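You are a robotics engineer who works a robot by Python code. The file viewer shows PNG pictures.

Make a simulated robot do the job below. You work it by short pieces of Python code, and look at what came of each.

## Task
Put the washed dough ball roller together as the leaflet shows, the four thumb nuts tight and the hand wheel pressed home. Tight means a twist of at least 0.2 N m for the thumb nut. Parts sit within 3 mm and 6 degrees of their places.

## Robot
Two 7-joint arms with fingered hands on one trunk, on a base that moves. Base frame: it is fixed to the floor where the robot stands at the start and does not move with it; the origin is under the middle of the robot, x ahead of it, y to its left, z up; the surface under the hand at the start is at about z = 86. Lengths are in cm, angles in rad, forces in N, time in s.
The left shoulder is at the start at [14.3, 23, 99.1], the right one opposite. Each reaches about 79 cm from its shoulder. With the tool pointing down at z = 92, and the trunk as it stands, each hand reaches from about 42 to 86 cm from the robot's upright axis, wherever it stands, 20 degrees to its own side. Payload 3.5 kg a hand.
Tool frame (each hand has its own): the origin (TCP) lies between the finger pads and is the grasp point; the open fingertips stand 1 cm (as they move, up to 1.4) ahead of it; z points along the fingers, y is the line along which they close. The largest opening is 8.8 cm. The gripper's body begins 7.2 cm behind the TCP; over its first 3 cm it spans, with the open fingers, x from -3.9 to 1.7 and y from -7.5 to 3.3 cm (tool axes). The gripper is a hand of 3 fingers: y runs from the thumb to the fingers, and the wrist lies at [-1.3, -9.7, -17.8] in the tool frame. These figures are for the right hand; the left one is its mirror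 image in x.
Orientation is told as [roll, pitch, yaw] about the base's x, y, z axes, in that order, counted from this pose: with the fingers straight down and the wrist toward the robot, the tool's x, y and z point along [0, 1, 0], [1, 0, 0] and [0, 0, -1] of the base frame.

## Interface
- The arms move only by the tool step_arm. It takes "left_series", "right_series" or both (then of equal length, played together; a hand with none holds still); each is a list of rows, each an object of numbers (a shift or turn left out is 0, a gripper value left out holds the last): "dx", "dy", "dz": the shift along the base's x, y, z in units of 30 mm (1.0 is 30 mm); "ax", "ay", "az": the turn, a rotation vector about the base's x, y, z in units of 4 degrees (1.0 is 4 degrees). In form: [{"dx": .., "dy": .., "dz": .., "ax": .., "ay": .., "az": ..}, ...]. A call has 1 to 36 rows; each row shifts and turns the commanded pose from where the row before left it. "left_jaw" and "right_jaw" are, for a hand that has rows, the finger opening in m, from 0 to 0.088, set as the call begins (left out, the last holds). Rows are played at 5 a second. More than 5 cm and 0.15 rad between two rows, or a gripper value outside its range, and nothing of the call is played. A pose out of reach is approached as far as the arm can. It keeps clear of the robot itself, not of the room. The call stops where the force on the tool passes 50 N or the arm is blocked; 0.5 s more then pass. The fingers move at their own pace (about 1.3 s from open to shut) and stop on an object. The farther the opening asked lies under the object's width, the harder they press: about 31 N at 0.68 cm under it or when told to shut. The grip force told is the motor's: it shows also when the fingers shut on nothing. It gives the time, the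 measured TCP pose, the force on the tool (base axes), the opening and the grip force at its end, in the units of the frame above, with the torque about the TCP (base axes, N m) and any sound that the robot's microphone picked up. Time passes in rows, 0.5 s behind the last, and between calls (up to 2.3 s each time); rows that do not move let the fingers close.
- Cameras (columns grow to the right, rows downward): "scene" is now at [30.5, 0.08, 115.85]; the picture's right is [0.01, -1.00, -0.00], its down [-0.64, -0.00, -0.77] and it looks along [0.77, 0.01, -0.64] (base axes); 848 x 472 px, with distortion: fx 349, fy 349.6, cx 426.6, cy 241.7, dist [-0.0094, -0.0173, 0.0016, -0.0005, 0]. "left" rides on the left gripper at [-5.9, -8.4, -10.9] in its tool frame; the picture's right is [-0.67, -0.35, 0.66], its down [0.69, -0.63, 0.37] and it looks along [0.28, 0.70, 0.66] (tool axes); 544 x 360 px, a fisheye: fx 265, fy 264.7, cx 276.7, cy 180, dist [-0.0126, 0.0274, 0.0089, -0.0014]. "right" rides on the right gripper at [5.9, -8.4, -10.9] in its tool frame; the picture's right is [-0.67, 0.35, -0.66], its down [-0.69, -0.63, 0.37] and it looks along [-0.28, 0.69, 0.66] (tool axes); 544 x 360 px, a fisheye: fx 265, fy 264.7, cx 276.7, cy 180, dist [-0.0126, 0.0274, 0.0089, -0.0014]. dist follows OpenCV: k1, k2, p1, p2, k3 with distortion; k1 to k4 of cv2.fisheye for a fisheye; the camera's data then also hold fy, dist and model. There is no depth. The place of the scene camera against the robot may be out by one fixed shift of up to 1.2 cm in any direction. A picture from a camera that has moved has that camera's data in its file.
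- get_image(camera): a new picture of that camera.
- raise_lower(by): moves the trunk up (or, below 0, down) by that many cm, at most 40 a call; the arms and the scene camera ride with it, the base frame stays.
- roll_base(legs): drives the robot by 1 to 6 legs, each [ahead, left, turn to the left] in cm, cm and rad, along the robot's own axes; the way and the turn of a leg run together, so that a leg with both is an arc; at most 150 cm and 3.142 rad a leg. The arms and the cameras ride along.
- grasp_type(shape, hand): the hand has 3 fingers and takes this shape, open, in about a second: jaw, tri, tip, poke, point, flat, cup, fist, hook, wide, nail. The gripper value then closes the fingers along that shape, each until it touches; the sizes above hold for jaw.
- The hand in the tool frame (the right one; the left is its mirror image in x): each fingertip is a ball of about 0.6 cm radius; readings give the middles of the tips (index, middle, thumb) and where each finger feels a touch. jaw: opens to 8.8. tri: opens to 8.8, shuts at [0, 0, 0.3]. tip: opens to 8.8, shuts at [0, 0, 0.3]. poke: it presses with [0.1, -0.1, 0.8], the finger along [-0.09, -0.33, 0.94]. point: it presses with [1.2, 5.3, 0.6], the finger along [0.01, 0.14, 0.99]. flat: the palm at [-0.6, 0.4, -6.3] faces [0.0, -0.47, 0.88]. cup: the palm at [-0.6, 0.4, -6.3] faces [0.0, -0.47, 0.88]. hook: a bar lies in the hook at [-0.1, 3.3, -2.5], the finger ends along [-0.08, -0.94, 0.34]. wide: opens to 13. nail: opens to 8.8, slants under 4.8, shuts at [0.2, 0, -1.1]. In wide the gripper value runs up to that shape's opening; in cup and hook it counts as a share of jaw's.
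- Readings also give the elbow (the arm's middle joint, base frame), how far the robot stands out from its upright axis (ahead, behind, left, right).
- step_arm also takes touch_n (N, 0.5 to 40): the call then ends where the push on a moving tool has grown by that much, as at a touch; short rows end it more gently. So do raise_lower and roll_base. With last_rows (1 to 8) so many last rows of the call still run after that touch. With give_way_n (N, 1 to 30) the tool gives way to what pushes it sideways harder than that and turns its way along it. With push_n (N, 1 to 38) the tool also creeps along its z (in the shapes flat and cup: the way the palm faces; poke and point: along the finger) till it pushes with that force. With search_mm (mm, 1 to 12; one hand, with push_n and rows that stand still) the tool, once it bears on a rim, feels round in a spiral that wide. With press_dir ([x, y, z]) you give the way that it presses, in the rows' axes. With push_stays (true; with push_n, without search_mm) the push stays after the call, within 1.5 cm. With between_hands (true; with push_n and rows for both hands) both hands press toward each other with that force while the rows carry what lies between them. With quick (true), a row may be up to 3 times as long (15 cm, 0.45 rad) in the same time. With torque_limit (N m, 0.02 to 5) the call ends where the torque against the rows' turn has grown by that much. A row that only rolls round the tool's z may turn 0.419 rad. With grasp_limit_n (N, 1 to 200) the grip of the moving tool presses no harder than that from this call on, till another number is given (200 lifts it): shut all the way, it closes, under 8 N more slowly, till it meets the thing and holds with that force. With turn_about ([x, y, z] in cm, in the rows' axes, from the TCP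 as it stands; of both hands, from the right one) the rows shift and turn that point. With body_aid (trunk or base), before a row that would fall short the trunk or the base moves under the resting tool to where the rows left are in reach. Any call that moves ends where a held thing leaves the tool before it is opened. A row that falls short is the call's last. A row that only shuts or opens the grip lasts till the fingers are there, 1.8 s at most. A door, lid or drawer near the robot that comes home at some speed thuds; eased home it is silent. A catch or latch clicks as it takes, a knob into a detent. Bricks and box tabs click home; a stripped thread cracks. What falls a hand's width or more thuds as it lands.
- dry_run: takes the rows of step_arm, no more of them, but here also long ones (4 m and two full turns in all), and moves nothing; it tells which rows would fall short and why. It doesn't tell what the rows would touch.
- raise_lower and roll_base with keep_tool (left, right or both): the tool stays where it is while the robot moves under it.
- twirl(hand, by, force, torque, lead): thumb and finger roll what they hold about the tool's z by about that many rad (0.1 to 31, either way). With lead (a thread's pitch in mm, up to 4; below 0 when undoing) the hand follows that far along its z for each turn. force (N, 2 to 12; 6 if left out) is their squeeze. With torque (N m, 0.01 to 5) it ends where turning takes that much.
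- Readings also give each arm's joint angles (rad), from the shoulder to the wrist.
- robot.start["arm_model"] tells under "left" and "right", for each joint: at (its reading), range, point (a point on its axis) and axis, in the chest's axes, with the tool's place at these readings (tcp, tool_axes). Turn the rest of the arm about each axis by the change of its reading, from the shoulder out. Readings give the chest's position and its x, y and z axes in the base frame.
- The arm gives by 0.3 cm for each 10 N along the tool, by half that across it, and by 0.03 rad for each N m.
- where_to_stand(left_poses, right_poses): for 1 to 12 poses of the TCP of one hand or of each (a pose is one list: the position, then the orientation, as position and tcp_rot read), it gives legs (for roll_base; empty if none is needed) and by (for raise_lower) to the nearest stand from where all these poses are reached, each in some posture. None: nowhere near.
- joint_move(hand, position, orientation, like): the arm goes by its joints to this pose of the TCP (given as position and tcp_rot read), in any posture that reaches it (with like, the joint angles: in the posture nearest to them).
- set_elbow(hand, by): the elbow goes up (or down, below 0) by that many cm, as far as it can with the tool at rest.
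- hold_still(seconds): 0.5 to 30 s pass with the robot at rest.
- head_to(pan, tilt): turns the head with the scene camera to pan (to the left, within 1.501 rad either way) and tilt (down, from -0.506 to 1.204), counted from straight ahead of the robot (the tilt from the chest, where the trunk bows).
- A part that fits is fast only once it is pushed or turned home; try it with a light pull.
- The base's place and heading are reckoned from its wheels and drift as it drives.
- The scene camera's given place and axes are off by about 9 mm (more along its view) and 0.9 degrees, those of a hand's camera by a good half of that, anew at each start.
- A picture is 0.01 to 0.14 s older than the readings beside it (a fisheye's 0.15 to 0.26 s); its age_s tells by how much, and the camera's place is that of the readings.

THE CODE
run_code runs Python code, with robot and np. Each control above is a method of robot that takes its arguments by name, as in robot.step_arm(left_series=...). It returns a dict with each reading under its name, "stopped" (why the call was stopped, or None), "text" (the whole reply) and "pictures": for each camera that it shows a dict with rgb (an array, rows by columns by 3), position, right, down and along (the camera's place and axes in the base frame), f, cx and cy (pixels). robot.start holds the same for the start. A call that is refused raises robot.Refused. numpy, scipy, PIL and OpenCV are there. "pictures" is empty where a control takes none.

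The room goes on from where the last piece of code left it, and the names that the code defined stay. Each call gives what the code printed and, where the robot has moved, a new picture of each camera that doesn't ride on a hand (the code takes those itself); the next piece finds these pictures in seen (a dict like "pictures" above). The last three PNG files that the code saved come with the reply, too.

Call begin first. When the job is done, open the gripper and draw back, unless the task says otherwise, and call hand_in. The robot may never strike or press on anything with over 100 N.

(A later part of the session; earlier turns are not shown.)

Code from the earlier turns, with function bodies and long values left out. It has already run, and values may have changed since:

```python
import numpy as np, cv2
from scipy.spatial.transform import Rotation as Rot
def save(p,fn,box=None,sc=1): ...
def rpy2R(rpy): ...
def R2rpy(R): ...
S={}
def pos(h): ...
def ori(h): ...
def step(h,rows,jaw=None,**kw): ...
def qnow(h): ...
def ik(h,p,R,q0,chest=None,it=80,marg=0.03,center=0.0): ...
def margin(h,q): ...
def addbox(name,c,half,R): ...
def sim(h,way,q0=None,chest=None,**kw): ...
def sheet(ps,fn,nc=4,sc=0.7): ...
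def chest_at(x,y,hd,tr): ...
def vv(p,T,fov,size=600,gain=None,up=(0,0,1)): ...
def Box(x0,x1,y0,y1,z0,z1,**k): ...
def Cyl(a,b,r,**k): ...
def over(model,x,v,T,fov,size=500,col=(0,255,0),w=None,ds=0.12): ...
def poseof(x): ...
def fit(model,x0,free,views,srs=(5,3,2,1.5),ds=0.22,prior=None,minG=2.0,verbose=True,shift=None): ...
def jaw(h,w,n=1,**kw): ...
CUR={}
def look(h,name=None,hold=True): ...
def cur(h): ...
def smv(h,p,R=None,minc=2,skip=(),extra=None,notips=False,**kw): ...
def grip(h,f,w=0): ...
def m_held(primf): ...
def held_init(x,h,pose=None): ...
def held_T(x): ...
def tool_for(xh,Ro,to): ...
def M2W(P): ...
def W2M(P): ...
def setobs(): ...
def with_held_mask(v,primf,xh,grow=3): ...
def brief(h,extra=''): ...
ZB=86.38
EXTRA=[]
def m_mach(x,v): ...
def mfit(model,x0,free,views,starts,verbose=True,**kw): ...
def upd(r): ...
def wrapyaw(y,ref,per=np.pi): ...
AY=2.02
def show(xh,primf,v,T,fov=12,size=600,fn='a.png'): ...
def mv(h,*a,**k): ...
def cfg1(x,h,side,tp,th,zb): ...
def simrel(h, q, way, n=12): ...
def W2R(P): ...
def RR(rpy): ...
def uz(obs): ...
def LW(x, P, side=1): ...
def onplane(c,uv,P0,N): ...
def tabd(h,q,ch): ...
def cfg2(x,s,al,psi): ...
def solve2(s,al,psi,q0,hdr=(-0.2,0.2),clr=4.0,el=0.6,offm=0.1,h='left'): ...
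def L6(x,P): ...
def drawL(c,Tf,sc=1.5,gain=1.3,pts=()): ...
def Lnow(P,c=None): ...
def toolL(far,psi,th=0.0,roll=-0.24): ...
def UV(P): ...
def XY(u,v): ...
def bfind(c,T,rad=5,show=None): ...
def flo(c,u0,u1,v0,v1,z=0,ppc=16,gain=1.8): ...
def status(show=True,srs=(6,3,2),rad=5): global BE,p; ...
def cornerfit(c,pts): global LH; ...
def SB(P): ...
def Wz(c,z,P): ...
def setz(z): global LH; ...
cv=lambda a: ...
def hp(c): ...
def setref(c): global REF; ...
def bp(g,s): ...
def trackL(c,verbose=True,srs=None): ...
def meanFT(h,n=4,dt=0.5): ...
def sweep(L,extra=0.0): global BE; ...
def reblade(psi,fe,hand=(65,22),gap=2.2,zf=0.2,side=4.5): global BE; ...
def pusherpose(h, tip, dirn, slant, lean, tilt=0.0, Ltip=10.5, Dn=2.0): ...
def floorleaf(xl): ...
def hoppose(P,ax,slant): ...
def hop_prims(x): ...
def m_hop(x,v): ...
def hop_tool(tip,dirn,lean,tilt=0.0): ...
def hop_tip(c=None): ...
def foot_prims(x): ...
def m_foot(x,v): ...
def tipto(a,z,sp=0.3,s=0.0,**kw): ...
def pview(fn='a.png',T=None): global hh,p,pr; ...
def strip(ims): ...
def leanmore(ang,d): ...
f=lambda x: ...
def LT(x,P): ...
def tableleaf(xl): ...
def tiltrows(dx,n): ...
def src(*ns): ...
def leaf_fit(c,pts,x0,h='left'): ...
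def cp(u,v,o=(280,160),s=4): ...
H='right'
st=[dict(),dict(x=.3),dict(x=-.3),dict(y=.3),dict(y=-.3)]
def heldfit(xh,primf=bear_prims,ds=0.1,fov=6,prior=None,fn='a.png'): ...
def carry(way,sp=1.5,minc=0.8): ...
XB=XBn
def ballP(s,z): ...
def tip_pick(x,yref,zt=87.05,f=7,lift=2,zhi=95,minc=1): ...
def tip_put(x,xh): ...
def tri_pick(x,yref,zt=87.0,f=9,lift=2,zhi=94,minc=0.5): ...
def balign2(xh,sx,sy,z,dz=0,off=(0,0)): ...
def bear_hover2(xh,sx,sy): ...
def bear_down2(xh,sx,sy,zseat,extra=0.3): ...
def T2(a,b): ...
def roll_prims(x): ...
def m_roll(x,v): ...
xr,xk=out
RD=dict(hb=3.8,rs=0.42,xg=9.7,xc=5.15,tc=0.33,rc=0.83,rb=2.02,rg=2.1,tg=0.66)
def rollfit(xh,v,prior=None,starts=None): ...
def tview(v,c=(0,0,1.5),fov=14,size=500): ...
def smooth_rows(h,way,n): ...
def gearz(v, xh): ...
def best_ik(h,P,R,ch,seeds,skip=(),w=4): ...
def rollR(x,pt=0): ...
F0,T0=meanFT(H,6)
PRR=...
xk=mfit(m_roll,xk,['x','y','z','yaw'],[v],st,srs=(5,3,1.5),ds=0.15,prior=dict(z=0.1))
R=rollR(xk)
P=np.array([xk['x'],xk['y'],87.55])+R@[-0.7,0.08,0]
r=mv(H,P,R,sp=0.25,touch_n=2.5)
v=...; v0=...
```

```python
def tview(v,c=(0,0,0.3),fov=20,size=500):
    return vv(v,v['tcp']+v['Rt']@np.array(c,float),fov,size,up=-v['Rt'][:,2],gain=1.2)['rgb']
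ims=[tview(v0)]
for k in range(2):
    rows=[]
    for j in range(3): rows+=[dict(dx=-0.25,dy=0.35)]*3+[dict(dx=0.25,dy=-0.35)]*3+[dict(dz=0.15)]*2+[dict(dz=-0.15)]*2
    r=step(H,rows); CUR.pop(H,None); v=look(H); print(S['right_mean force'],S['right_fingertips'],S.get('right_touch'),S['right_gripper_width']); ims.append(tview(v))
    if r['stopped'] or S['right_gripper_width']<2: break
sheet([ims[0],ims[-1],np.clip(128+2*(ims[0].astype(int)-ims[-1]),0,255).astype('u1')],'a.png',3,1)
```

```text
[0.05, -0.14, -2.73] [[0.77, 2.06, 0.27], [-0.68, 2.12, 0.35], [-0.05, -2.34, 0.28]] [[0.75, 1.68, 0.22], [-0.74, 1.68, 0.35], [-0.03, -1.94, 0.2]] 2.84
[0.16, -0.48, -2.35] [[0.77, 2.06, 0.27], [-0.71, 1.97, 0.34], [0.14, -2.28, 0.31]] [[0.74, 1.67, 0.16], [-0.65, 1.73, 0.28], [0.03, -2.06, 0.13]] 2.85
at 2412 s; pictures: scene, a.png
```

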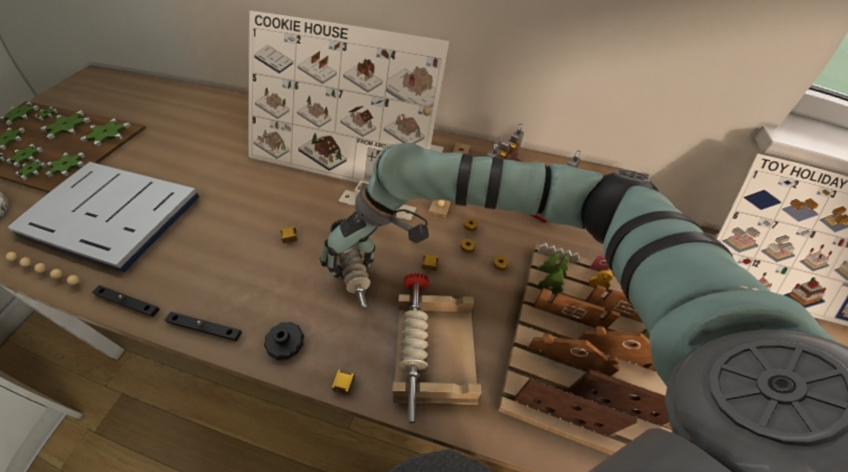

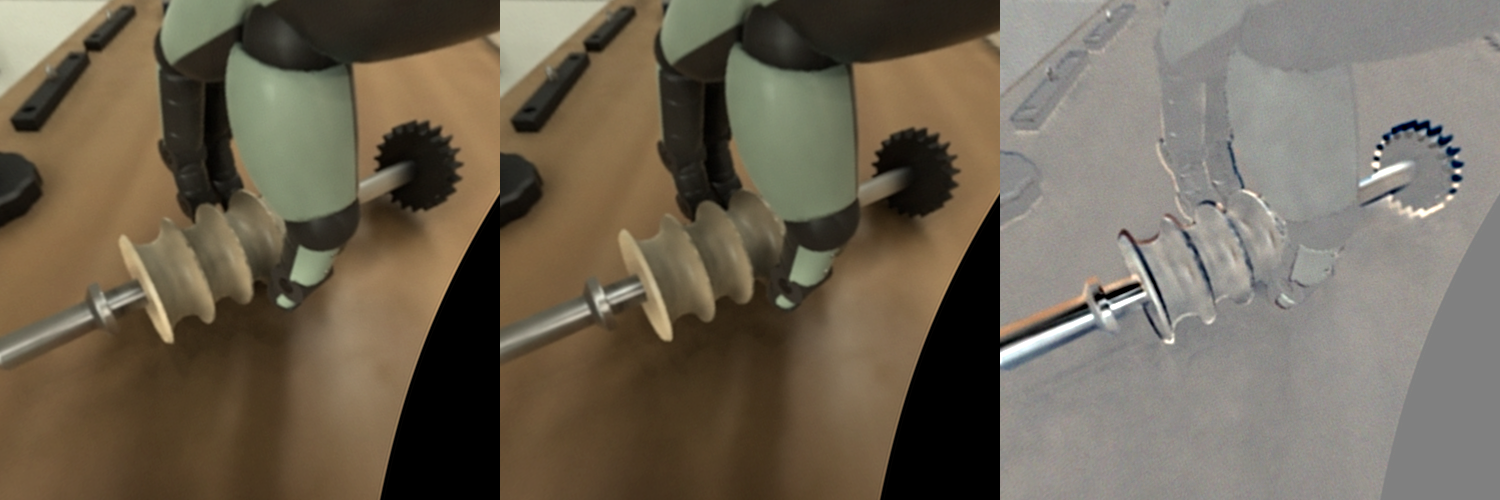

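```python
F1,T1=meanFT(H,20); Rt=ori(H)
r=mv(H,d=[0,0,-1.1],sp=0.1,touch_n=3.0); jaw(H,5.0,n=4); CUR.pop(H,None)
F0,T0=meanFT(H,20); print(F1-F0,(T1-T0)@Rt, 'offset x',-((T1-T0)@Rt)[1]/2.7*100)
v=look(H); xk=mfit(m_roll,xk,['x','y','z','yaw'],[v],st+[dict(yaw=.04),dict(yaw=-.04)],srs=(5,3,1.5),ds=0.15,prior=dict(z=0.1)); save(over(m_roll,xk,v,v['tcp'],22,800),'a.png'); print((np.array([xk['x'],xk['y'],xk['z']])-v['tcp'])@v['Rt'])
```

```text
r p [59.53, 0.19, 87.56] r [-0.002, -0.001, 2.327] F [-0.2, 0.0, -0.8] T [0.03, 0.03, -0.02] w 2.89 g 16.0 STOP: stopped in row 11 (right hand): the force on the tool changed by as much as was asked
[ 0.03 -0.07 -2.63] [-0.01  0.01 -0.  ] offset x -0.40199128846757376
{'x': 58.858, 'y': -0.042, 'z': 87.902, 'yaw': -2.411} med 0.45 n 308 in 0.60
[ 0.63  0.17 -0.27]
at 2438 s; pictures: scene, a.png
```

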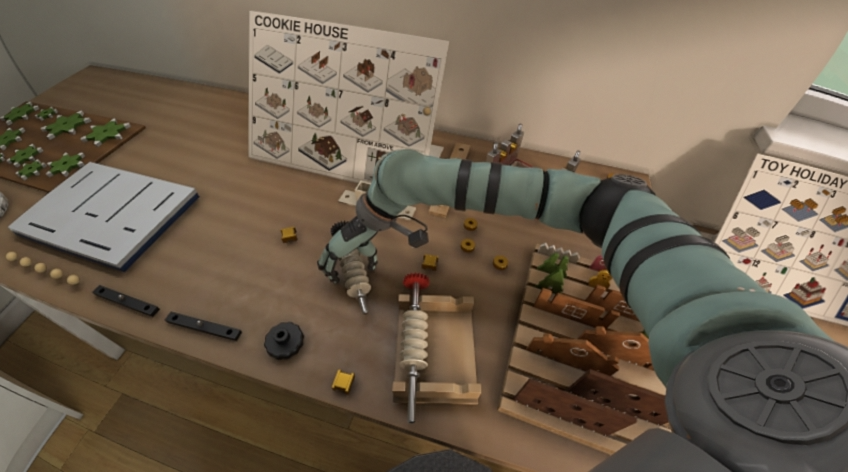

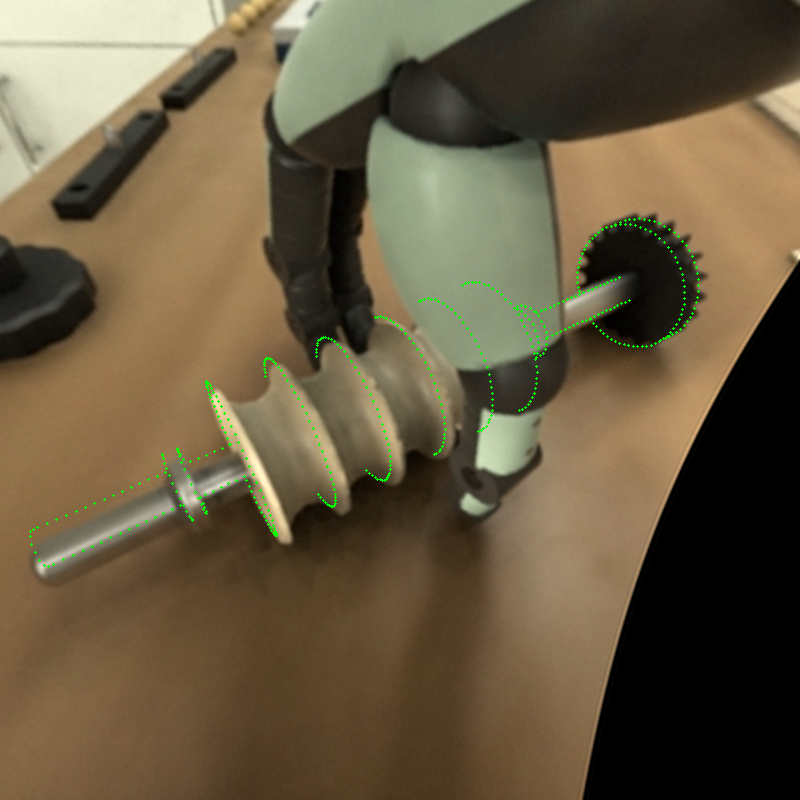

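```python
p0,R=cur(H); mv(H,p0+R@[-0.45,0,0],sp=0.2,quiet=True)
xhk=held_init(xk,H); grip(H,16); mv(H,d=[0,0,1.0],sp=0.12,quiet=True)
def touches(n=5):
    A=[]
    for i in range(n):
        upd(robot.hold_still(seconds=0.5)); t=S.get(H+'_touch')
        if t and all(q is not None for q in t): A.append(t)
    return np.mean(A,0) if A else None
tt=touches(); print(tt,S['right_mean force'])
v=look(H)
def rollfit2(xh,v,ty,starts=None,verbose=True):
    x=dict(xh,ty=ty,a=0.,c=0.)
    sts=starts or [dict(tx=a,tz=b) for a in (-.25,0,.25) for b in (-.2,0,.2)]
    return mfit(m_held(roll_prims),x,['tx','ty','tz','b','c'],[v],sts,srs=(4,2.5,1.5),ds=0.15,prior=dict(tx=.3,ty=.02,tz=.2,b=.06,c=.012),verbose=verbose)
Rk=np.array([[1,0,0],[0,-1,0],[0,0,-1.]]); print(xhk['R0'].round(2))
xhk.update(RD,rs=0.5,R0=Rk)
xhk=rollfit2(xhk,v,(tt[:2,1].mean()+tt[2,1])/2); save(over(m_held(roll_prims),xhk,v,v['tcp'],22,800),'a.png')
```

```text
r p [59.98, 0.51, 87.55] r [-0.002, -0.001, 2.327] F [-0.4, -0.1, -0.4] T [0.02, 0.0, -0.02] w 2.78 g 15.9 
   tips [[0.76, 2.04, 0.43], [-0.82, 2.01, 0.27], [0.01, -2.15, 0.3]]
[[ 0.7   1.69  0.11]
 [-0.79  1.73  0.11]
 [-0.01 -1.83  0.04]] [-0.11, 0.12, -2.43]
[[ 1.    0.03 -0.  ]
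 [ 0.03 -1.    0.  ]
 [-0.   -0.   -1.  ]]
{'tx': 0.919, 'ty': -0.05, 'tz': -0.577, 'b': -0.012, 'c': -0.002} med 0.35 n 313 in 0.69
at 2448 s; pictures: scene, a.png
```

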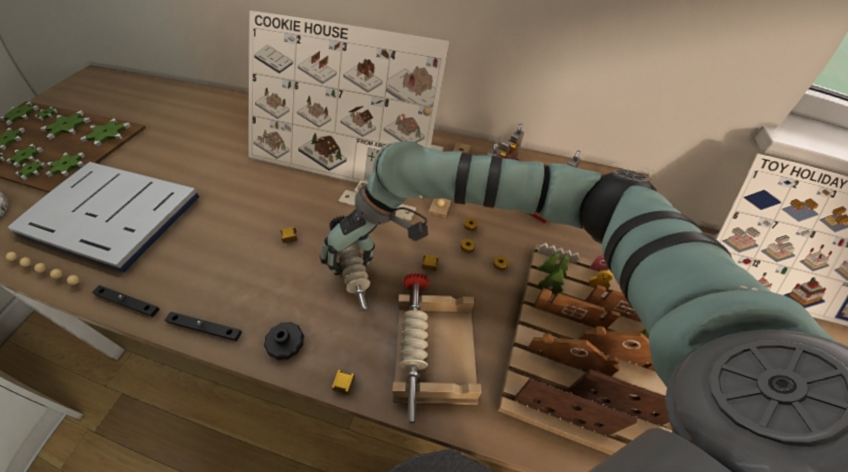

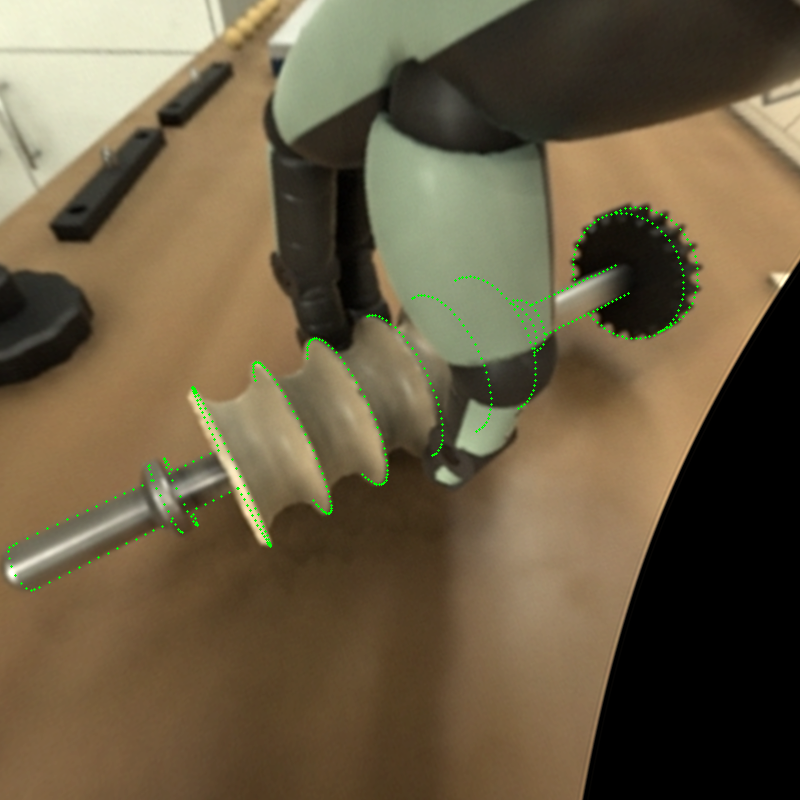

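```python
ZAX=7.02
def roll_tool(xh,sy,z,pt,off=(0,0)):
    # tool pose that puts the held roller's axis at machine (0,sy*AY,z), tool pitched by pt about that axis
    Rm=poseof(XB)[0]; Ro=Rm@Rot.from_euler('x',pt).as_matrix()
    return tool_for(xh,Ro,M2W([off[0],sy*AY+off[1],z]))
xhk['R0']=np.array([[1,0,0],[0,-1,0],[0,0,-1.]])
for pt in (0.2,0.35,0.5):
    P,R=roll_tool(xhk,1,13.3,pt); P2,_=roll_tool(xhk,1,ZAX,pt); print(pt,P,R2rpy(R))
    way=[(np.array([60,0.5,94.]),cur(H)[1]),(np.array([70,-12,96.]),rpy2R([0,pt/2,2.6])),(np.array([84,-19,100.]),R),(P,R),(P2,R)]
    res,q=sim(H,way,w=4.5,notips=True); print(res,q)
```

```text
0.2 [ 98.14 -21.69  99.11] [0.01 0.2  2.84]
[((3.8, 'rollers', 'hand'), np.float64(0.0), np.float64(0.82)), ((5.2, 'rollers', 'hand'), np.float64(0.0), np.float64(0.44)), ((7.0, 'rollers', 'hand'), np.float64(0.0), np.float64(0.17)), ((3.3, 'stud1-1', 'hand'), np.float64(8.4), np.float64(0.03)), ((-1.1, 'pl1', 'hand'), np.float64(8.2), np.float64(0.05))] [ 1.13  0.82  0.45  0.38  1.21 -2.45 -1.56]
0.35 [ 98.22 -21.72  99.13] [0.01 0.35 2.84]
[((3.8, 'rollers', 'hand'), np.float64(0.0), np.float64(0.82)), ((5.1, 'rollers', 'hand'), np.float64(0.0), np.float64(0.49)), ((6.6, 'rollers', 'hand'), np.float64(0.0), np.float64(0.33)), ((5.4, 'stud1-1', 'hand'), np.float64(4.3), np.float64(0.03)), ((1.4, 'pl1', 'hand'), np.float64(4.7), np.float64(0.03))] [ 1.17  0.8   0.32  0.36  1.17 -2.31 -1.63]
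0.5 [ 98.3  -21.74  99.16] [0.01 0.5  2.84]
[((3.8, 'rollers', 'hand'), np.float64(0.0), np.float64(0.82)), ((4.9, 'rollers', 'hand'), np.float64(0.0), np.float64(0.55)), ((6.2, 'rollers', 'hand'), np.float64(0.0), np.float64(0.48)), ((5.1, 'stud-1-1', 'hand'), np.float64(1.2), np.float64(0.33)), ((3.9, 'pl1', 'hand'), np.float64(1.8), np.float64(0.03))] [ 1.35  0.8  -0.05  0.06  1.17 -1.95 -1.85]
at 2448 s; pictures: none, as the robot has not moved
```

```python
bx,by,bh=S['robot x, y, heading']
for t in (22,19,16):
  ch=chest_at(bx,by,bh,t)
  for pt in (0.4,0.55):
    P,R=roll_tool(xhk,1,13.3,pt); P2,_=roll_tool(xhk,1,ZAX,pt)
    q0,e=ik(H,np.array([60,0.5,94.]),cur(H)[1],qnow(H),ch,center=0.15)
    way=[(np.array([70,-12,96.]),rpy2R([0,pt/2,2.6])),(np.array([84,-19,100.]),R),(P,R),(P2,R)]
    res,q=sim(H,way,q0=q0,chest=ch,w=4.5,notips=True); print(t,pt,[(r[0][:2],float(r[1]),float(r[2])) for r in res],q)
```

```text
22 0.4 [((5.0, 'rollers'), 0.0, 0.43), ((6.5, 'rollers'), 0.0, 0.28), ((5.4, 'stud-1-1'), 1.9, 0.29), ((3.6, 'pl1'), 2.4, 0.05)] [ 1.42  0.86  0.22  0.12  1.09 -2.2  -1.72]
22 0.55 [((4.8, 'rollers'), 0.0, 0.47), ((6.1, 'rollers'), 0.0, 0.41), ((4.8, 'stud-1-1'), 0.0, 0.44), ((2.7, 'pl-1'), 0.0, 0.49)] [ 1.32  1.04 -0.88  0.53  2.12 -2.05 -1.53]
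19 0.4 [((5.0, 'rollers'), 0.0, 0.35), ((6.5, 'rollers'), 0.0, 0.19), ((5.4, 'stud-1-1'), 1.1, 0.19), ((3.0, 'pl-1'), 0.8, 0.1)] [ 1.46  0.9  -0.05  0.21  1.52 -2.39 -1.54]
19 0.55 [((4.8, 'rollers'), 0.0, 0.39), ((6.1, 'rollers'), 0.0, 0.32), ((4.8, 'stud-1-1'), 0.0, 0.35), ((2.7, 'pl-1'), 0.0, 0.59)] [ 1.34  1.13 -0.83  0.68  2.19 -2.15 -1.39]
16 0.4 [((4.1, 'rack'), 0.0, 0.26), ((5.8, 'rack'), 0.0, 0.07), ((5.3, 'stud-1-1'), 0.3, 0.08), ((2.7, 'pl-1'), 0.0, 0.19)] [ 1.52  1.11 -0.86  0.44  2.41 -2.41 -1.36]
16 0.55 [((4.3, 'rack'), 0.0, 0.3), ((6.0, 'rack'), 0.0, 0.21), ((4.8, 'stud-1-1'), 0.0, 0.24), ((2.7, 'pl-1'), 0.0, 0.44)] [ 1.37  1.22 -0.77  0.81  2.28 -2.29 -1.25]
at 2448 s; pictures: none, as the robot has not moved
```

```python
tr=-S['trunk travel left (down, up)'][0]
upd(robot.raise_lower(by=20-tr,keep_tool='right')); CUR.clear(); brief(H); print(S['trunk travel left (down, up)'])
PT=0.55
P,R=roll_tool(xhk,1,13.3,PT)
rows,Pe,Re=smooth_rows(H,[(np.array([60.5,0,93.]),cur(H)[1]),(np.array([70,-12,96.]),rpy2R([0,PT/2,2.6]))],26)
print(robot.dry_run(right_series=rows)['text'].split('\n')[0])
r=step(H,rows); brief(H); CUR.pop(H,None)
tt=touches(2); print(tt); v=look(H); xhk=rollfit2(xhk,v,(tt[:2,1].mean()+tt[2,1])/2); save(over(m_held(roll_prims),xhk,v,v['tcp'],22,700),'a.png')
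```

```text
r p [59.9, 0.44, 88.56] r [-0.004, -0.001, 2.327] F [0.2, -0.2, -2.6] T [0.01, 0.01, -0.03] w 2.79 g 16.0 
[-20.0, 25.5]
every row is in reach
 r p [70.19, -12.14, 95.84] r [0.01, 0.276, 2.598] F [-0.5, -0.3, -2.9] T [0.02, -0.01, -0.01] w 2.74 g 15.6 
[[ 0.69  1.69  0.14]
 [-0.83  1.73  0.11]
 [ 0.   -1.77 -0.1 ]]
{'tx': 0.824, 'ty': -0.023, 'tz': -0.729, 'b': -0.025, 'c': 0.008} med 0.36 n 347 in 0.73
at 2457 s; pictures: scene, a.png
```

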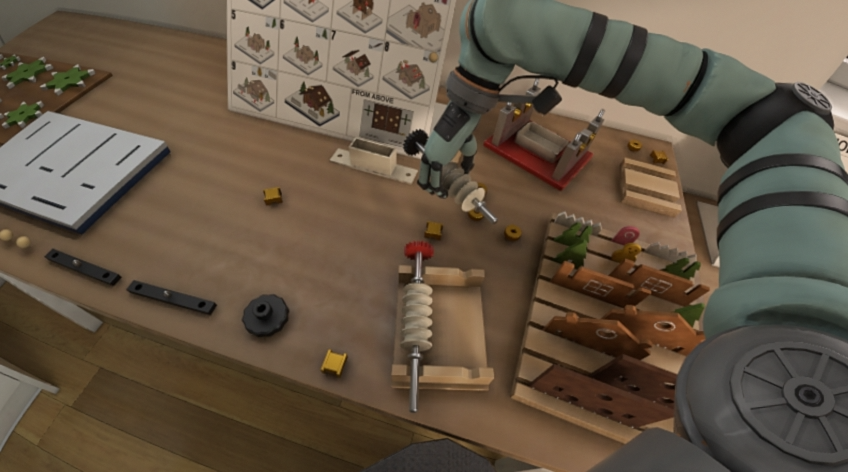

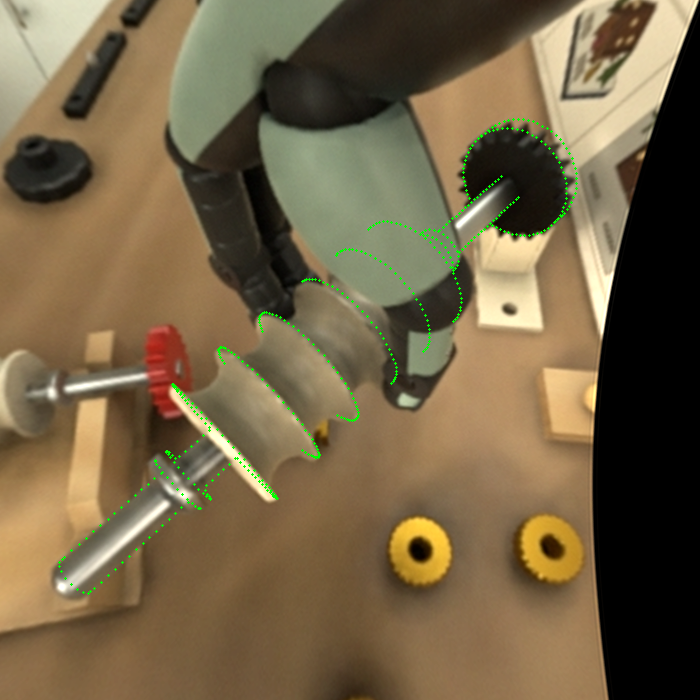

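```python
P,R=roll_tool(xhk,1,13.3,PT)
rows,Pe,Re=smooth_rows(H,[(np.array([84,-18,99.5]),R),(P,R)],32)
t=robot.dry_run(right_series=rows)['text'].split('\n')[0]; print(t); assert t.startswith('every')
r=step(H,rows); brief(H); CUR.pop(H,None)
def roll_look(xh,sy,fn='a.png',fitm=True,starts=None):
    global XB
    tt=touches(2); v=look(H)
    ty=(tt[:2,1].mean()+tt[2,1])/2 if tt is not None else xh['ty']
    xh=rollfit2(xh,v,ty)
    if fitm: XB=mfit(m_mach,dict(XB,z=ZB),['x','y','z','yaw'],[with_held_mask(v,roll_prims,xh)],starts or [dict()],srs=(5,2.5,1.5),prior=dict(z=0.04)); setobs()
    Rh,th=held_T(xh); c=v['tcp']+v['Rt']@th; ax=v['Rt']@Rh[:,0]
    print('axis in machine',W2M(c-ax*6.78).round(2),W2M(c).round(2),W2M(c+ax*6.78).round(2),'F',S[H+'_mean force'],tt.round(2).tolist() if tt is not None else None)
    show(xh,roll_prims,v,M2W([0,0,8]),30,900,fn=fn); return xh,v
xhk,v=roll_look(xhk,1,starts=st)
```

```text
every row is in reach
 r p [98.44, -21.82, 98.98] r [0.027, 0.55, 2.847] F [-0.5, -0.3, -2.9] T [-0.01, -0.01, 0.02] w 2.7 g 16.0 
{'tx': 0.796, 'ty': -0.055, 'tz': -0.541, 'b': -0.043, 'c': 0.02} med 0.48 n 285 in 0.60
{'x': 95.962, 'y': -22.015, 'z': 86.385, 'yaw': -1.872} med 0.42 n 556 in 0.69
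axis in machine [-6.92  1.88 13.27] [-0.14  1.86 13.1 ] [ 6.63  1.85 12.94] F [0.21, 0.33, -2.3] [[0.8, 1.61, -0.1], [-0.69, 1.6, 0.09], [0.04, -1.72, -0.36]]
at 2465 s; pictures: scene, a.png
```

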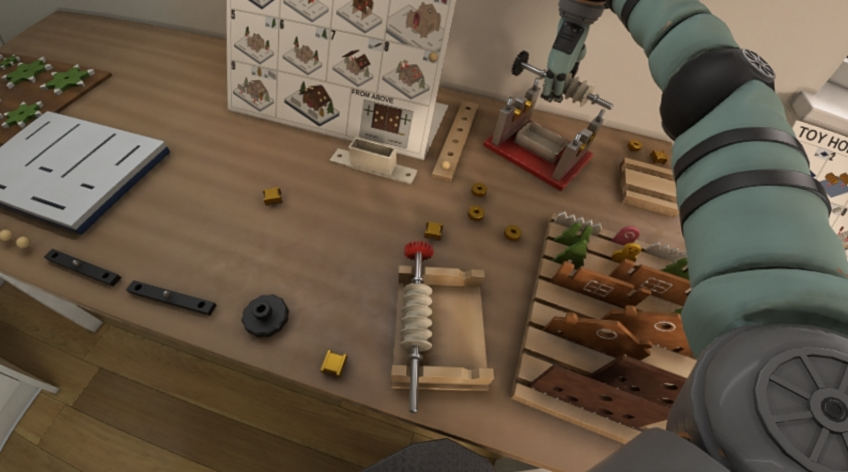

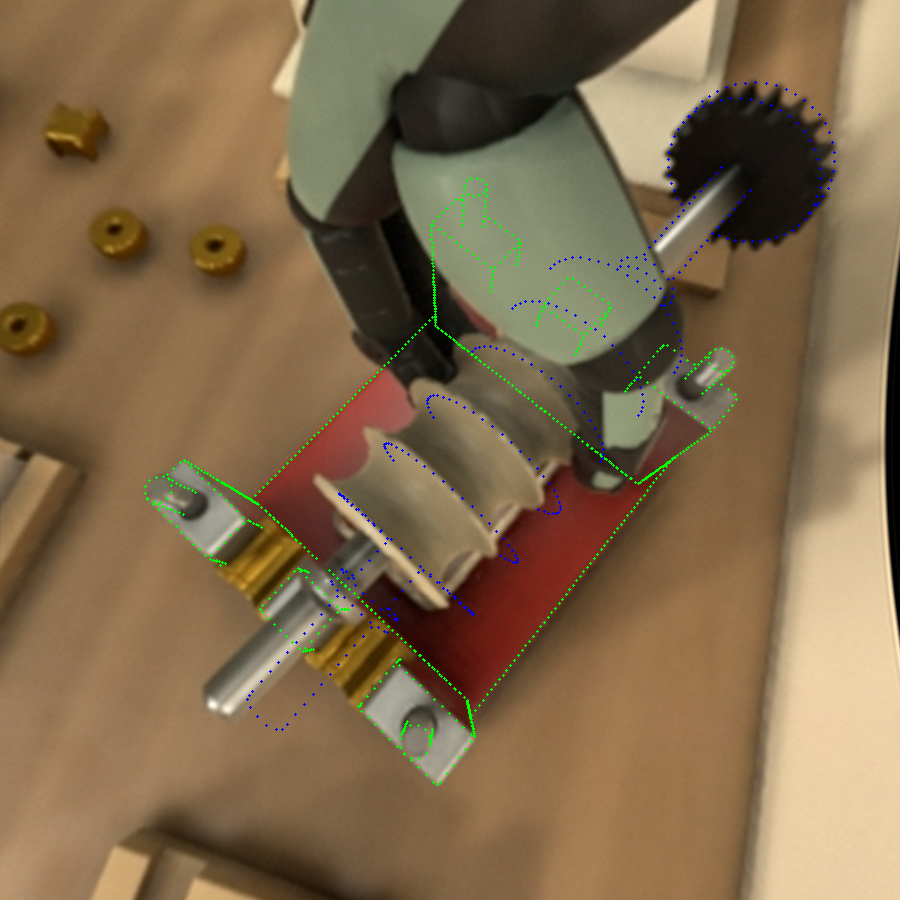

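```python
def rollfit3(xh,v,ty):
    x=dict(xh,ty=ty,a=0.,c=0.,b=0.)
    sts=[dict(tz=b,b=c_,tx=a) for a in (-.1,.1) for b in (-.6,-.3,0,.25) for c_ in (-.05,0,.05)]
    return mfit(m_held(roll_prims),x,['tx','ty','tz','b','c'],[v],sts,srs=(4,2.5,1.5),ds=0.15,prior=dict(tx=.3,ty=.04,tz=.3,b=.08,c=.03))
xhk=rollfit3(dict(xhk,tz=-0.75,tx=0.85),v,-0.06)
Rh,th=held_T(xhk); c=v['tcp']+v['Rt']@th; ax=v['Rt']@Rh[:,0]
print('axis in machine',W2M(c-ax*6.78).round(2),W2M(c).round(2),W2M(c+ax*6.78).round(2))
show(xhk,roll_prims,v,M2W([0,0,8]),30,900); print(S['right_fingertips'])
```

```text
{'tx': 1.051, 'ty': -0.047, 'tz': -1.181, 'b': 0.039, 'c': 0.009} med 0.45 n 354 in 0.63
axis in machine [-6.67  1.76 13.3 ] [ 0.1   1.52 13.65] [ 6.86  1.28 14.  ]
[[0.67, 1.82, 0.34], [-0.78, 1.81, 0.31], [0.18, -1.87, 0.23]]
at 2465 s; pictures: a.png
```

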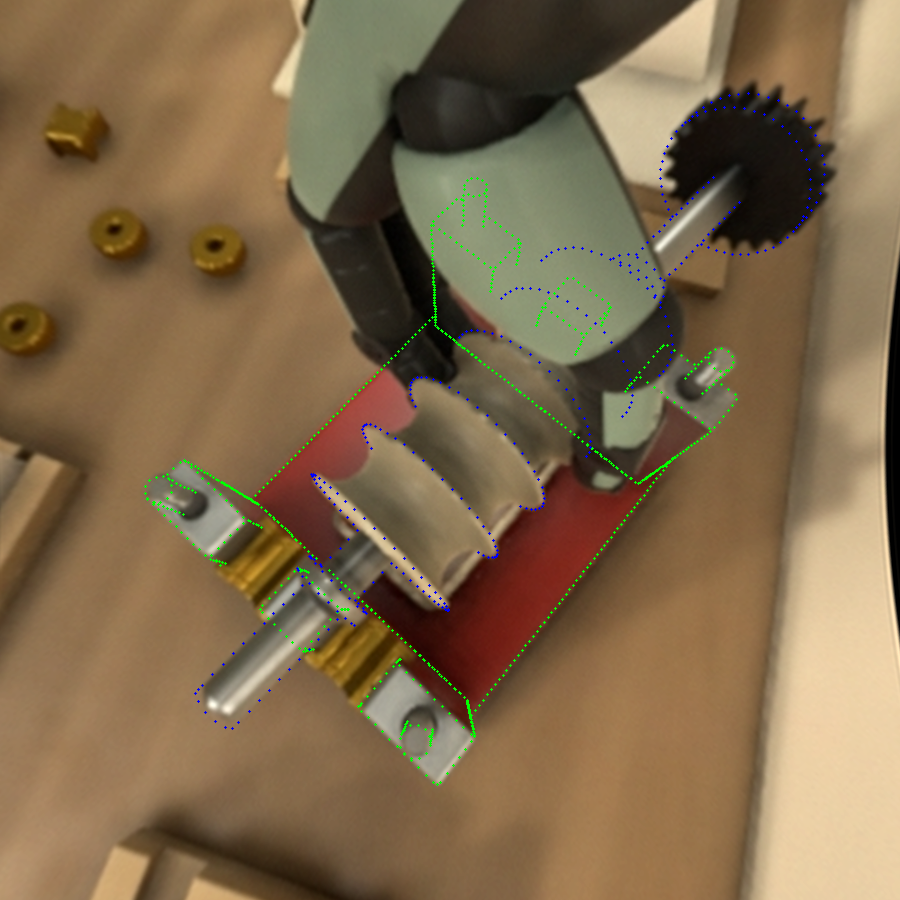

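```python
def rollfit2(xh,v,ty,starts=None,verbose=True):
    x=dict(xh,ty=ty,a=0.,c=0.)
    sts=[dict(tz=b,b=c_,tx=a) for a in (-.1,.05) for b in (-.4,-.15,.1) for c_ in (-.03,0,.03)]
    return mfit(m_held(roll_prims),x,['tx','ty','tz','b','c'],[v],sts,srs=(4,2.5,1.5),ds=0.15,prior=dict(tx=.2,ty=.04,tz=.3,b=.06,c=.03),verbose=verbose)
xhk.update(tx=0.98,b=0.03,tz=-1.12)
P,R=roll_tool(xhk,1,12.5,PT); mv(H,P,R,sp=0.4,quiet=True)
P,R=roll_tool(xhk,1,10.0,PT); r=mv(H,P,R,sp=0.4,touch_n=3)
xhk,v=roll_look(xhk,1)
```

```text
r p [98.91, -21.93, 95.47] r [-0.021, 0.548, 2.848] F [0.1, 0.5, -2.8] T [-0.01, -0.01, -0.01] w 2.77 g 15.9 
{'tx': 0.904, 'ty': -0.052, 'tz': -1.191, 'b': 0.002, 'c': 0.009} med 0.35 n 340 in 0.73
{'x': 95.917, 'y': -21.971, 'z': 86.398, 'yaw': -1.871} med 0.40 n 563 in 0.67
axis in machine [-6.83  1.96 10.22] [-0.05  2.03 10.07] [6.73 2.1  9.93] F [0.47, -0.05, -3.03] [[0.86, 1.57, -0.08], [-0.78, 1.5, 0.08], [-0.02, -1.69, -0.31]]
at 2469 s; pictures: scene, a.png
```

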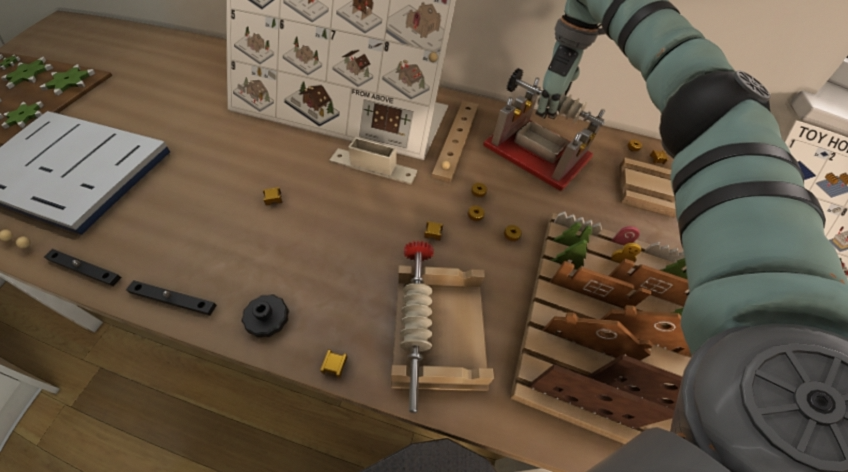

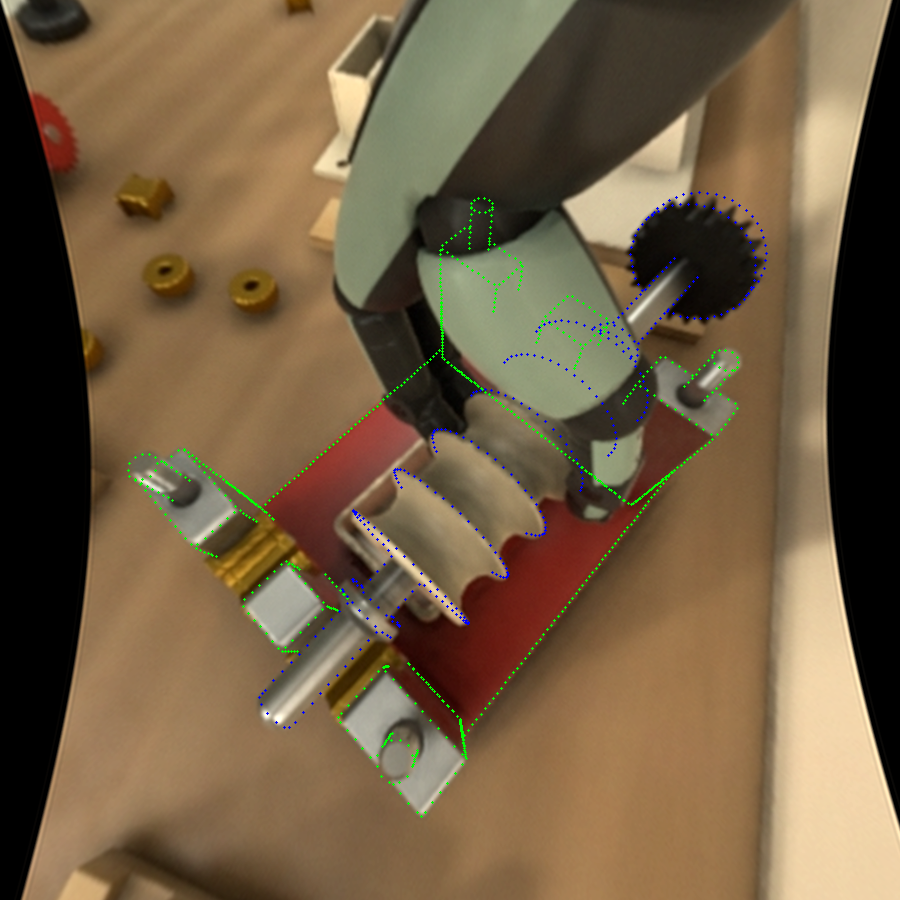

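```python
P,R=roll_tool(xhk,1,8.2,PT,off=(-0.05,0)); r=mv(H,P,R,sp=0.2,touch_n=2.5)
xhk,v=roll_look(xhk,1,fn='b.png')
if not r['stopped']:
    r=mv(H,d=[0,0,-1.6],sp=0.1,touch_n=3.2)
    xhk,v=roll_look(xhk,1)
```

```text
r p [98.89, -21.94, 93.63] r [-0.006, 0.546, 2.849] F [0.3, -0.5, -2.8] T [-0.02, -0.03, -0.02] w 2.74 g 16.8 
{'tx': 0.89, 'ty': -0.057, 'tz': -1.167, 'b': 0.005, 'c': 0.005} med 0.36 n 351 in 0.73
{'x': 95.833, 'y': -21.944, 'z': 86.414, 'yaw': -1.869} med 0.38 n 593 in 0.69
axis in machine [-6.83  2.07  8.27] [-0.05  2.1   8.24] [6.73 2.12 8.22] F [-0.36, 0.13, -2.66] [[0.8, 1.63, -0.06], [-0.83, 1.57, 0.13], [0.02, -1.7, -0.42]]
 r p [98.71, -21.85, 92.27] r [-0.005, 0.547, 2.849] F [1.8, -1.4, -0.8] T [-0.03, -0.01, -0.04] w 2.49 g 15.8 STOP: stopped in row 15 (right hand): the force on the tool changed by as much as was asked
{'tx': 0.879, 'ty': -0.12, 'tz': -1.323, 'b': -0.001, 'c': 0.009} med 0.40 n 348 in 0.65
{'x': 95.919, 'y': -21.918, 'z': 86.385, 'yaw': -1.87} med 0.38 n 595 in 0.72
axis in machine [-6.83  1.98  7.21] [-0.05  1.99  7.14] [6.73 2.01 7.07] F [0.74, 0.07, -0.95] [[0.7, 1.61, -0.12], [-0.66, 1.4, 0.03], [-0.02, -1.82, -0.55]]
at 2478 s; pictures: scene, b.png, a.png
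```

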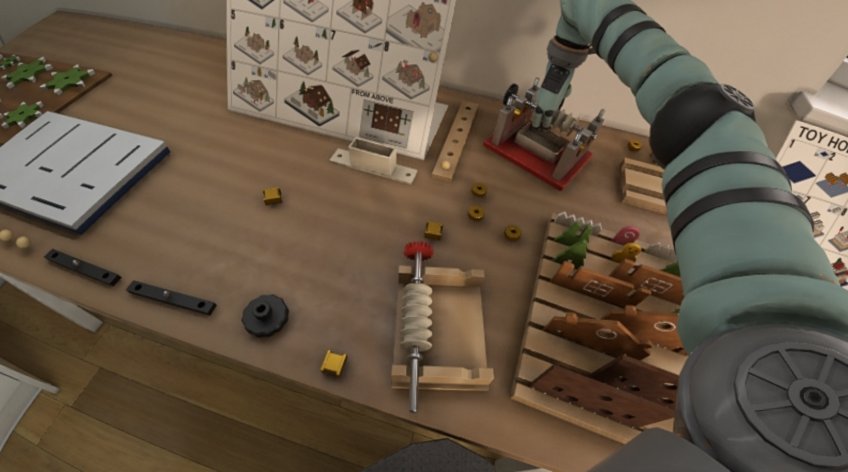

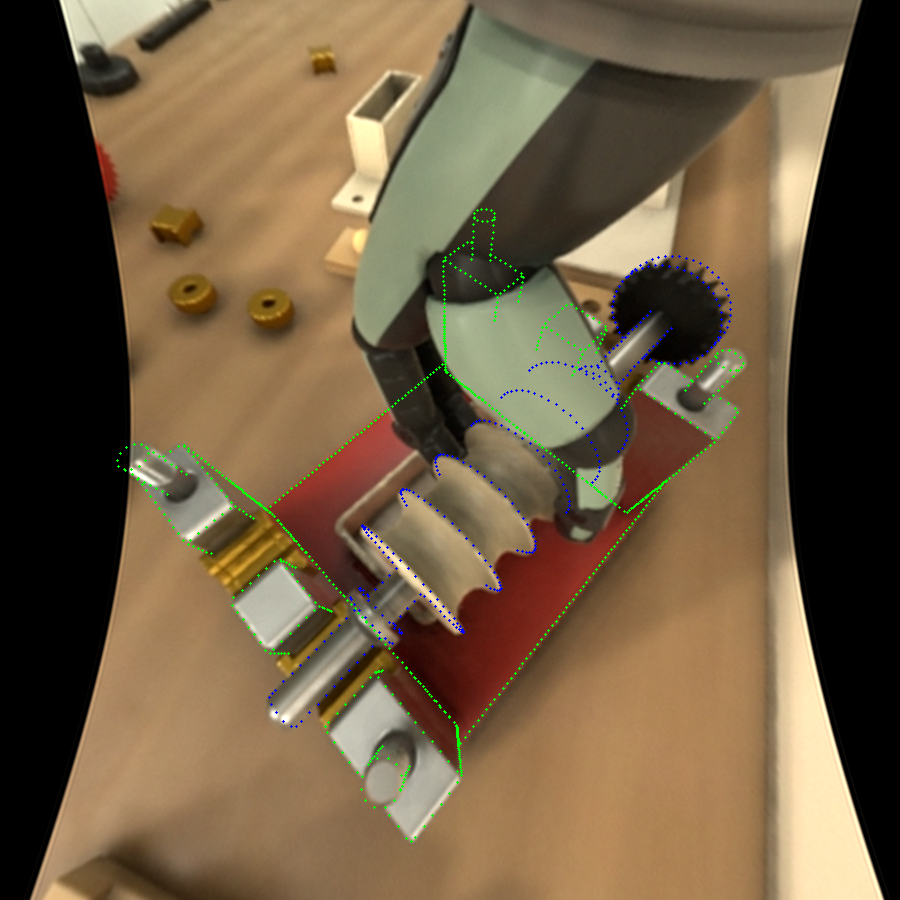

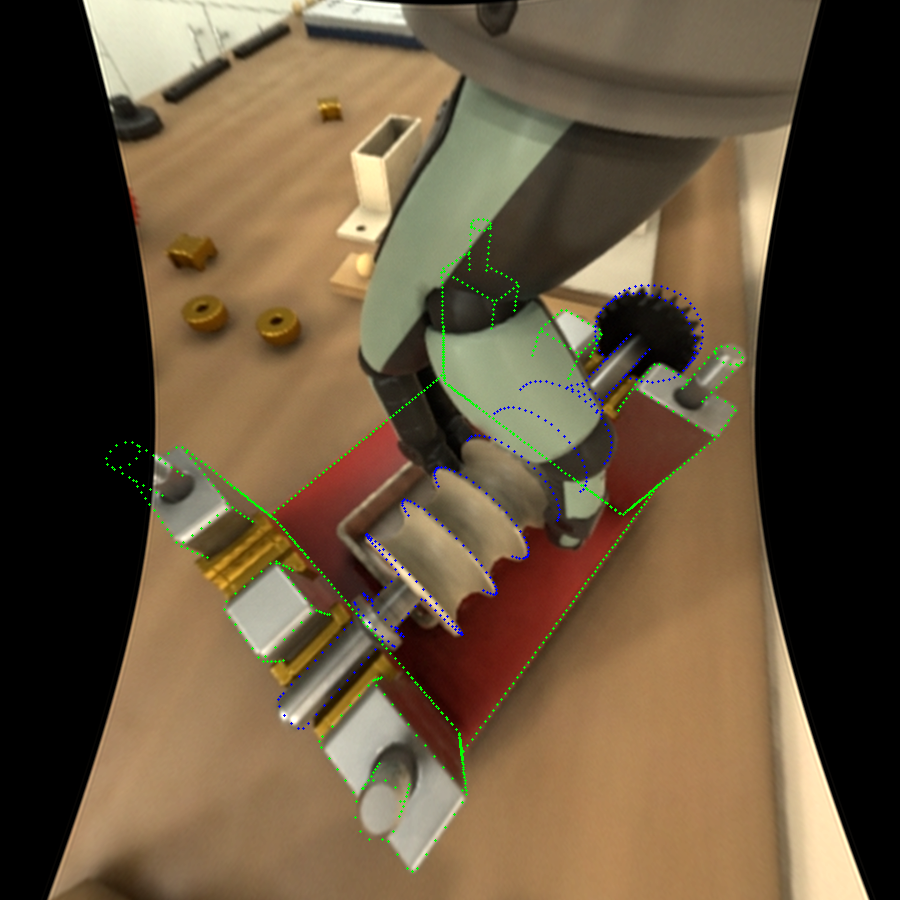

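```python
jaw(H,4.9,n=4); print(S.get('right_touch'),S['right_mean force']); CUR.pop(H,None); p0,R=cur(H)
r=mv(H,p0-R[:,2]*4.5,sp=0.35,touch_n=3)
if not r['stopped']: mv(H,d=[-1,0.3,4],sp=1,quiet=True)
v=look(H)
def in_mach(prims_f,x0,v,free=['x','y','z'],starts=None,**kw):
    x=mfit(lambda x,v:(prims_f(x),)+poseof(x),x0,free,[v] if isinstance(v,dict) else v,starts or [dict()],verbose=False,**kw); print('in machine',W2M([x['x'],x['y'],x['z']]).round(2),'yaw %.3f'%(x['yaw']-XB['yaw']),'in %.2f n %d'%(x['_in'],x['_n'])); return x
XB=fit(m_mach,dict(XB,z=ZB),['x','y','z','yaw'],[v],srs=(4,2,1.5),prior=dict(z=0.04))
c=M2W([0,AY,ZAX]); xk=in_mach(roll_prims,dict(xk,**RD,x=c[0],y=c[1],z=c[2],yaw=XB['yaw'])|dict(rs=0.5),v,['x','y','z','yaw'],st,srs=(4,2,1.5),ds=0.15,prior=dict(z=0.1))
save(over(m_roll,xk,v,M2W([0,0,7]),28,900),'a.png')
```

```text
None [0.22, -0.07, -0.37]
 r p [96.67, -21.31, 96.22] r [-0.007, 0.546, 2.849] F [0.1, 0.5, -0.1] T [-0.02, 0.03, 0.03] w 4.69 g 0.0 
{'x': 95.823, 'y': -21.991, 'z': 86.386, 'yaw': -1.872} med 0.32 n 674 in 0.75 
in machine [0.09 1.95 7.03] yaw -0.008 in 0.66 n 442
at 2486 s; pictures: scene, a.png
```

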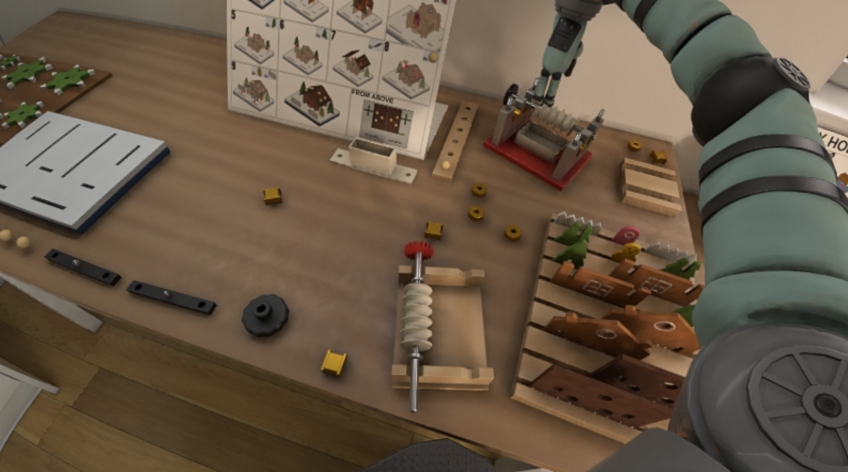

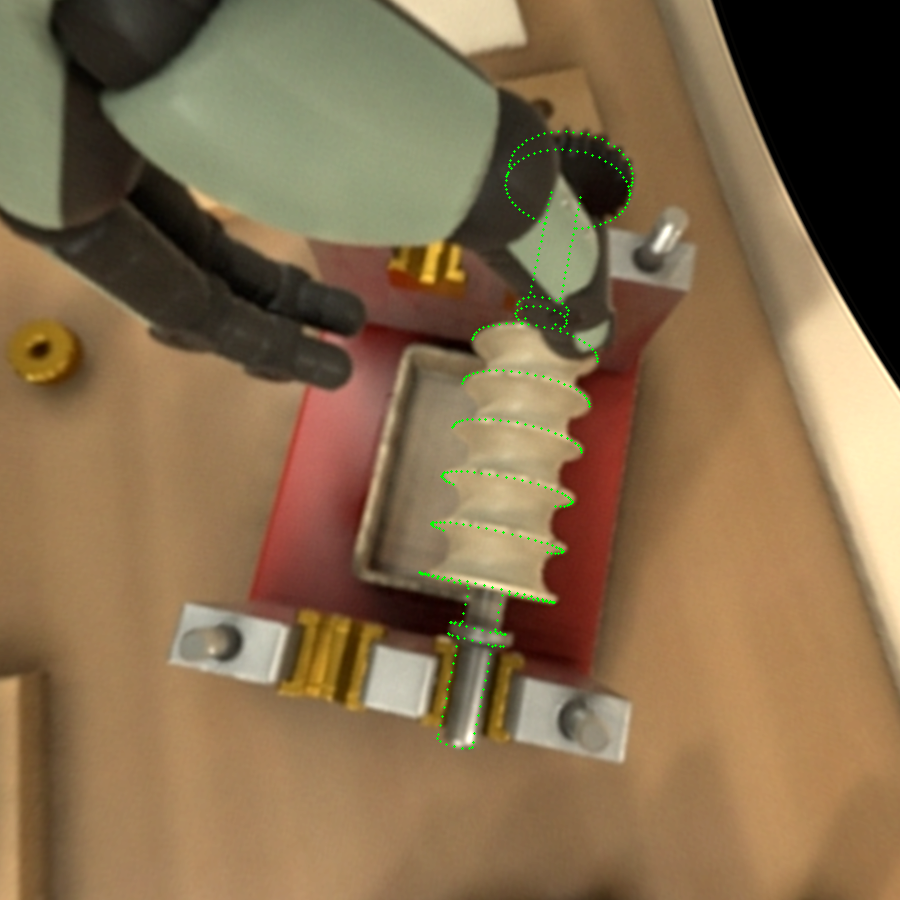

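```python
def roll_occ(sy,xe): return [Cyl([-3.85,sy*AY,ZAX],[3.85,sy*AY,ZAX],2.05,occ=1),Cyl([-9.7,sy*AY,ZAX],[xe,sy*AY,ZAX],0.55,occ=1),Cyl([-10.4,sy*AY,ZAX],[-9.7,sy*AY,ZAX],2.25,occ=1)]
EXTRA+= [Box(5.63,7.93,0.72,3.32,5.52,7.02,occ=1)][:0]+roll_occ(1,8.2)
addbox('rollK',M2W([-1,AY,ZAX]),[9.5,2,2],poseof(XB)[0])
bx,by,bh=S['robot x, y, heading']; xr.update(RD,rs=0.5)
xh0=dict(xhk,tx=0.36,ty=-0.05,tz=-0.3,b=0,c=0)
for pt in (0.7,0.9,1.05):
    P,R=roll_tool(xh0,-1,13.3,pt); P2,_=roll_tool(xh0,-1,ZAX,pt)
    res,q=sim(H,[(P,R),(P2,R)],w=4.5,notips=True,skip=('rollK',)); print(pt,[(r[0],float(r[1]),float(r[2])) for r in res],q)
for (x_,y_,t) in ((bx,by,20),(bx,by,27),(bx-5,by-3,20),(bx-10,by-8,20)):
  ch=chest_at(x_,y_,bh,t)
  for pt in (-0.3,0,0.3,0.6):
    q,e,m,cl=best_ik(H,np.array([xr['x'],xr['y'],89.0]),rollR(xr,pt),ch,[np.array([1.56,2.19,-1.25,2.46,2.54,-1.01,-0.26]),qnow(H)],skip=('rollers',)); print(round(x_),round(y_),t,pt,e,m,cl)
```

```text
0.7 [((5.2, 'stud-1-1', 'hand'), 0.0, 0.54), ((3.3, 'stud-1-1', 'hand'), 0.0, 0.66)] [ 1.17  1.3  -0.86  1.23  2.11 -1.98 -1.15]
0.9 [((4.7, 'stud-1-1', 'hand'), 0.0, 0.58), ((3.1, 'stud-1-1', 'hand'), 0.0, 0.85)] [ 1.15  1.33 -0.89  1.4   1.9  -1.9  -1.04]
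1.05 [((4.5, 'stud-1-1', 'hand'), 0.0, 0.56), ((3.2, 'base', 'hand'), 0.0, 0.88)] [ 1.13  1.34 -0.93  1.51  1.74 -1.88 -0.95]
20 -30 20 -0.3 1.8 0.03 (-10.1, 'rack', 'fore')
20 -30 20 0 1.5 0.03 (-10.2, 'rack', 'fore')
20 -30 20 0.3 0.0 0.04 (-1.3, 'rack', 'fore')
20 -30 20 0.6 0.0 0.18 (3.1, 'table', 'hand')
20 -30 27 -0.3 0.0 0.14 (-1.4, 'rack', 'cam')
20 -30 27 0 0.0 0.12 (2.6, 'rack', 'cam')
20 -30 27 0.3 0.0 0.19 (4.6, 'table', 'hand')
20 -30 27 0.6 0.0 0.33 (3.1, 'table', 'hand')
15 -33 20 -0.3 0.0 0.12 (-1.4, 'rack', 'cam')
15 -33 20 0 0.0 0.14 (2.6, 'rack', 'cam')
15 -33 20 0.3 0.0 0.22 (4.6, 'table', 'hand')
15 -33 20 0.6 0.0 0.36 (3.1, 'table', 'hand')
10 -38 20 -0.3 0.0 0.39 (-1.4, 'rack', 'cam')
10 -38 20 0 0.0 0.41 (2.6, 'rack', 'cam')
10 -38 20 0.3 0.0 0.5 (4.6, 'table', 'hand')
10 -38 20 0.6 0.0 0.65 (3.1, 'table', 'hand')
at 2486 s; pictures: none, as the robot has not moved
```

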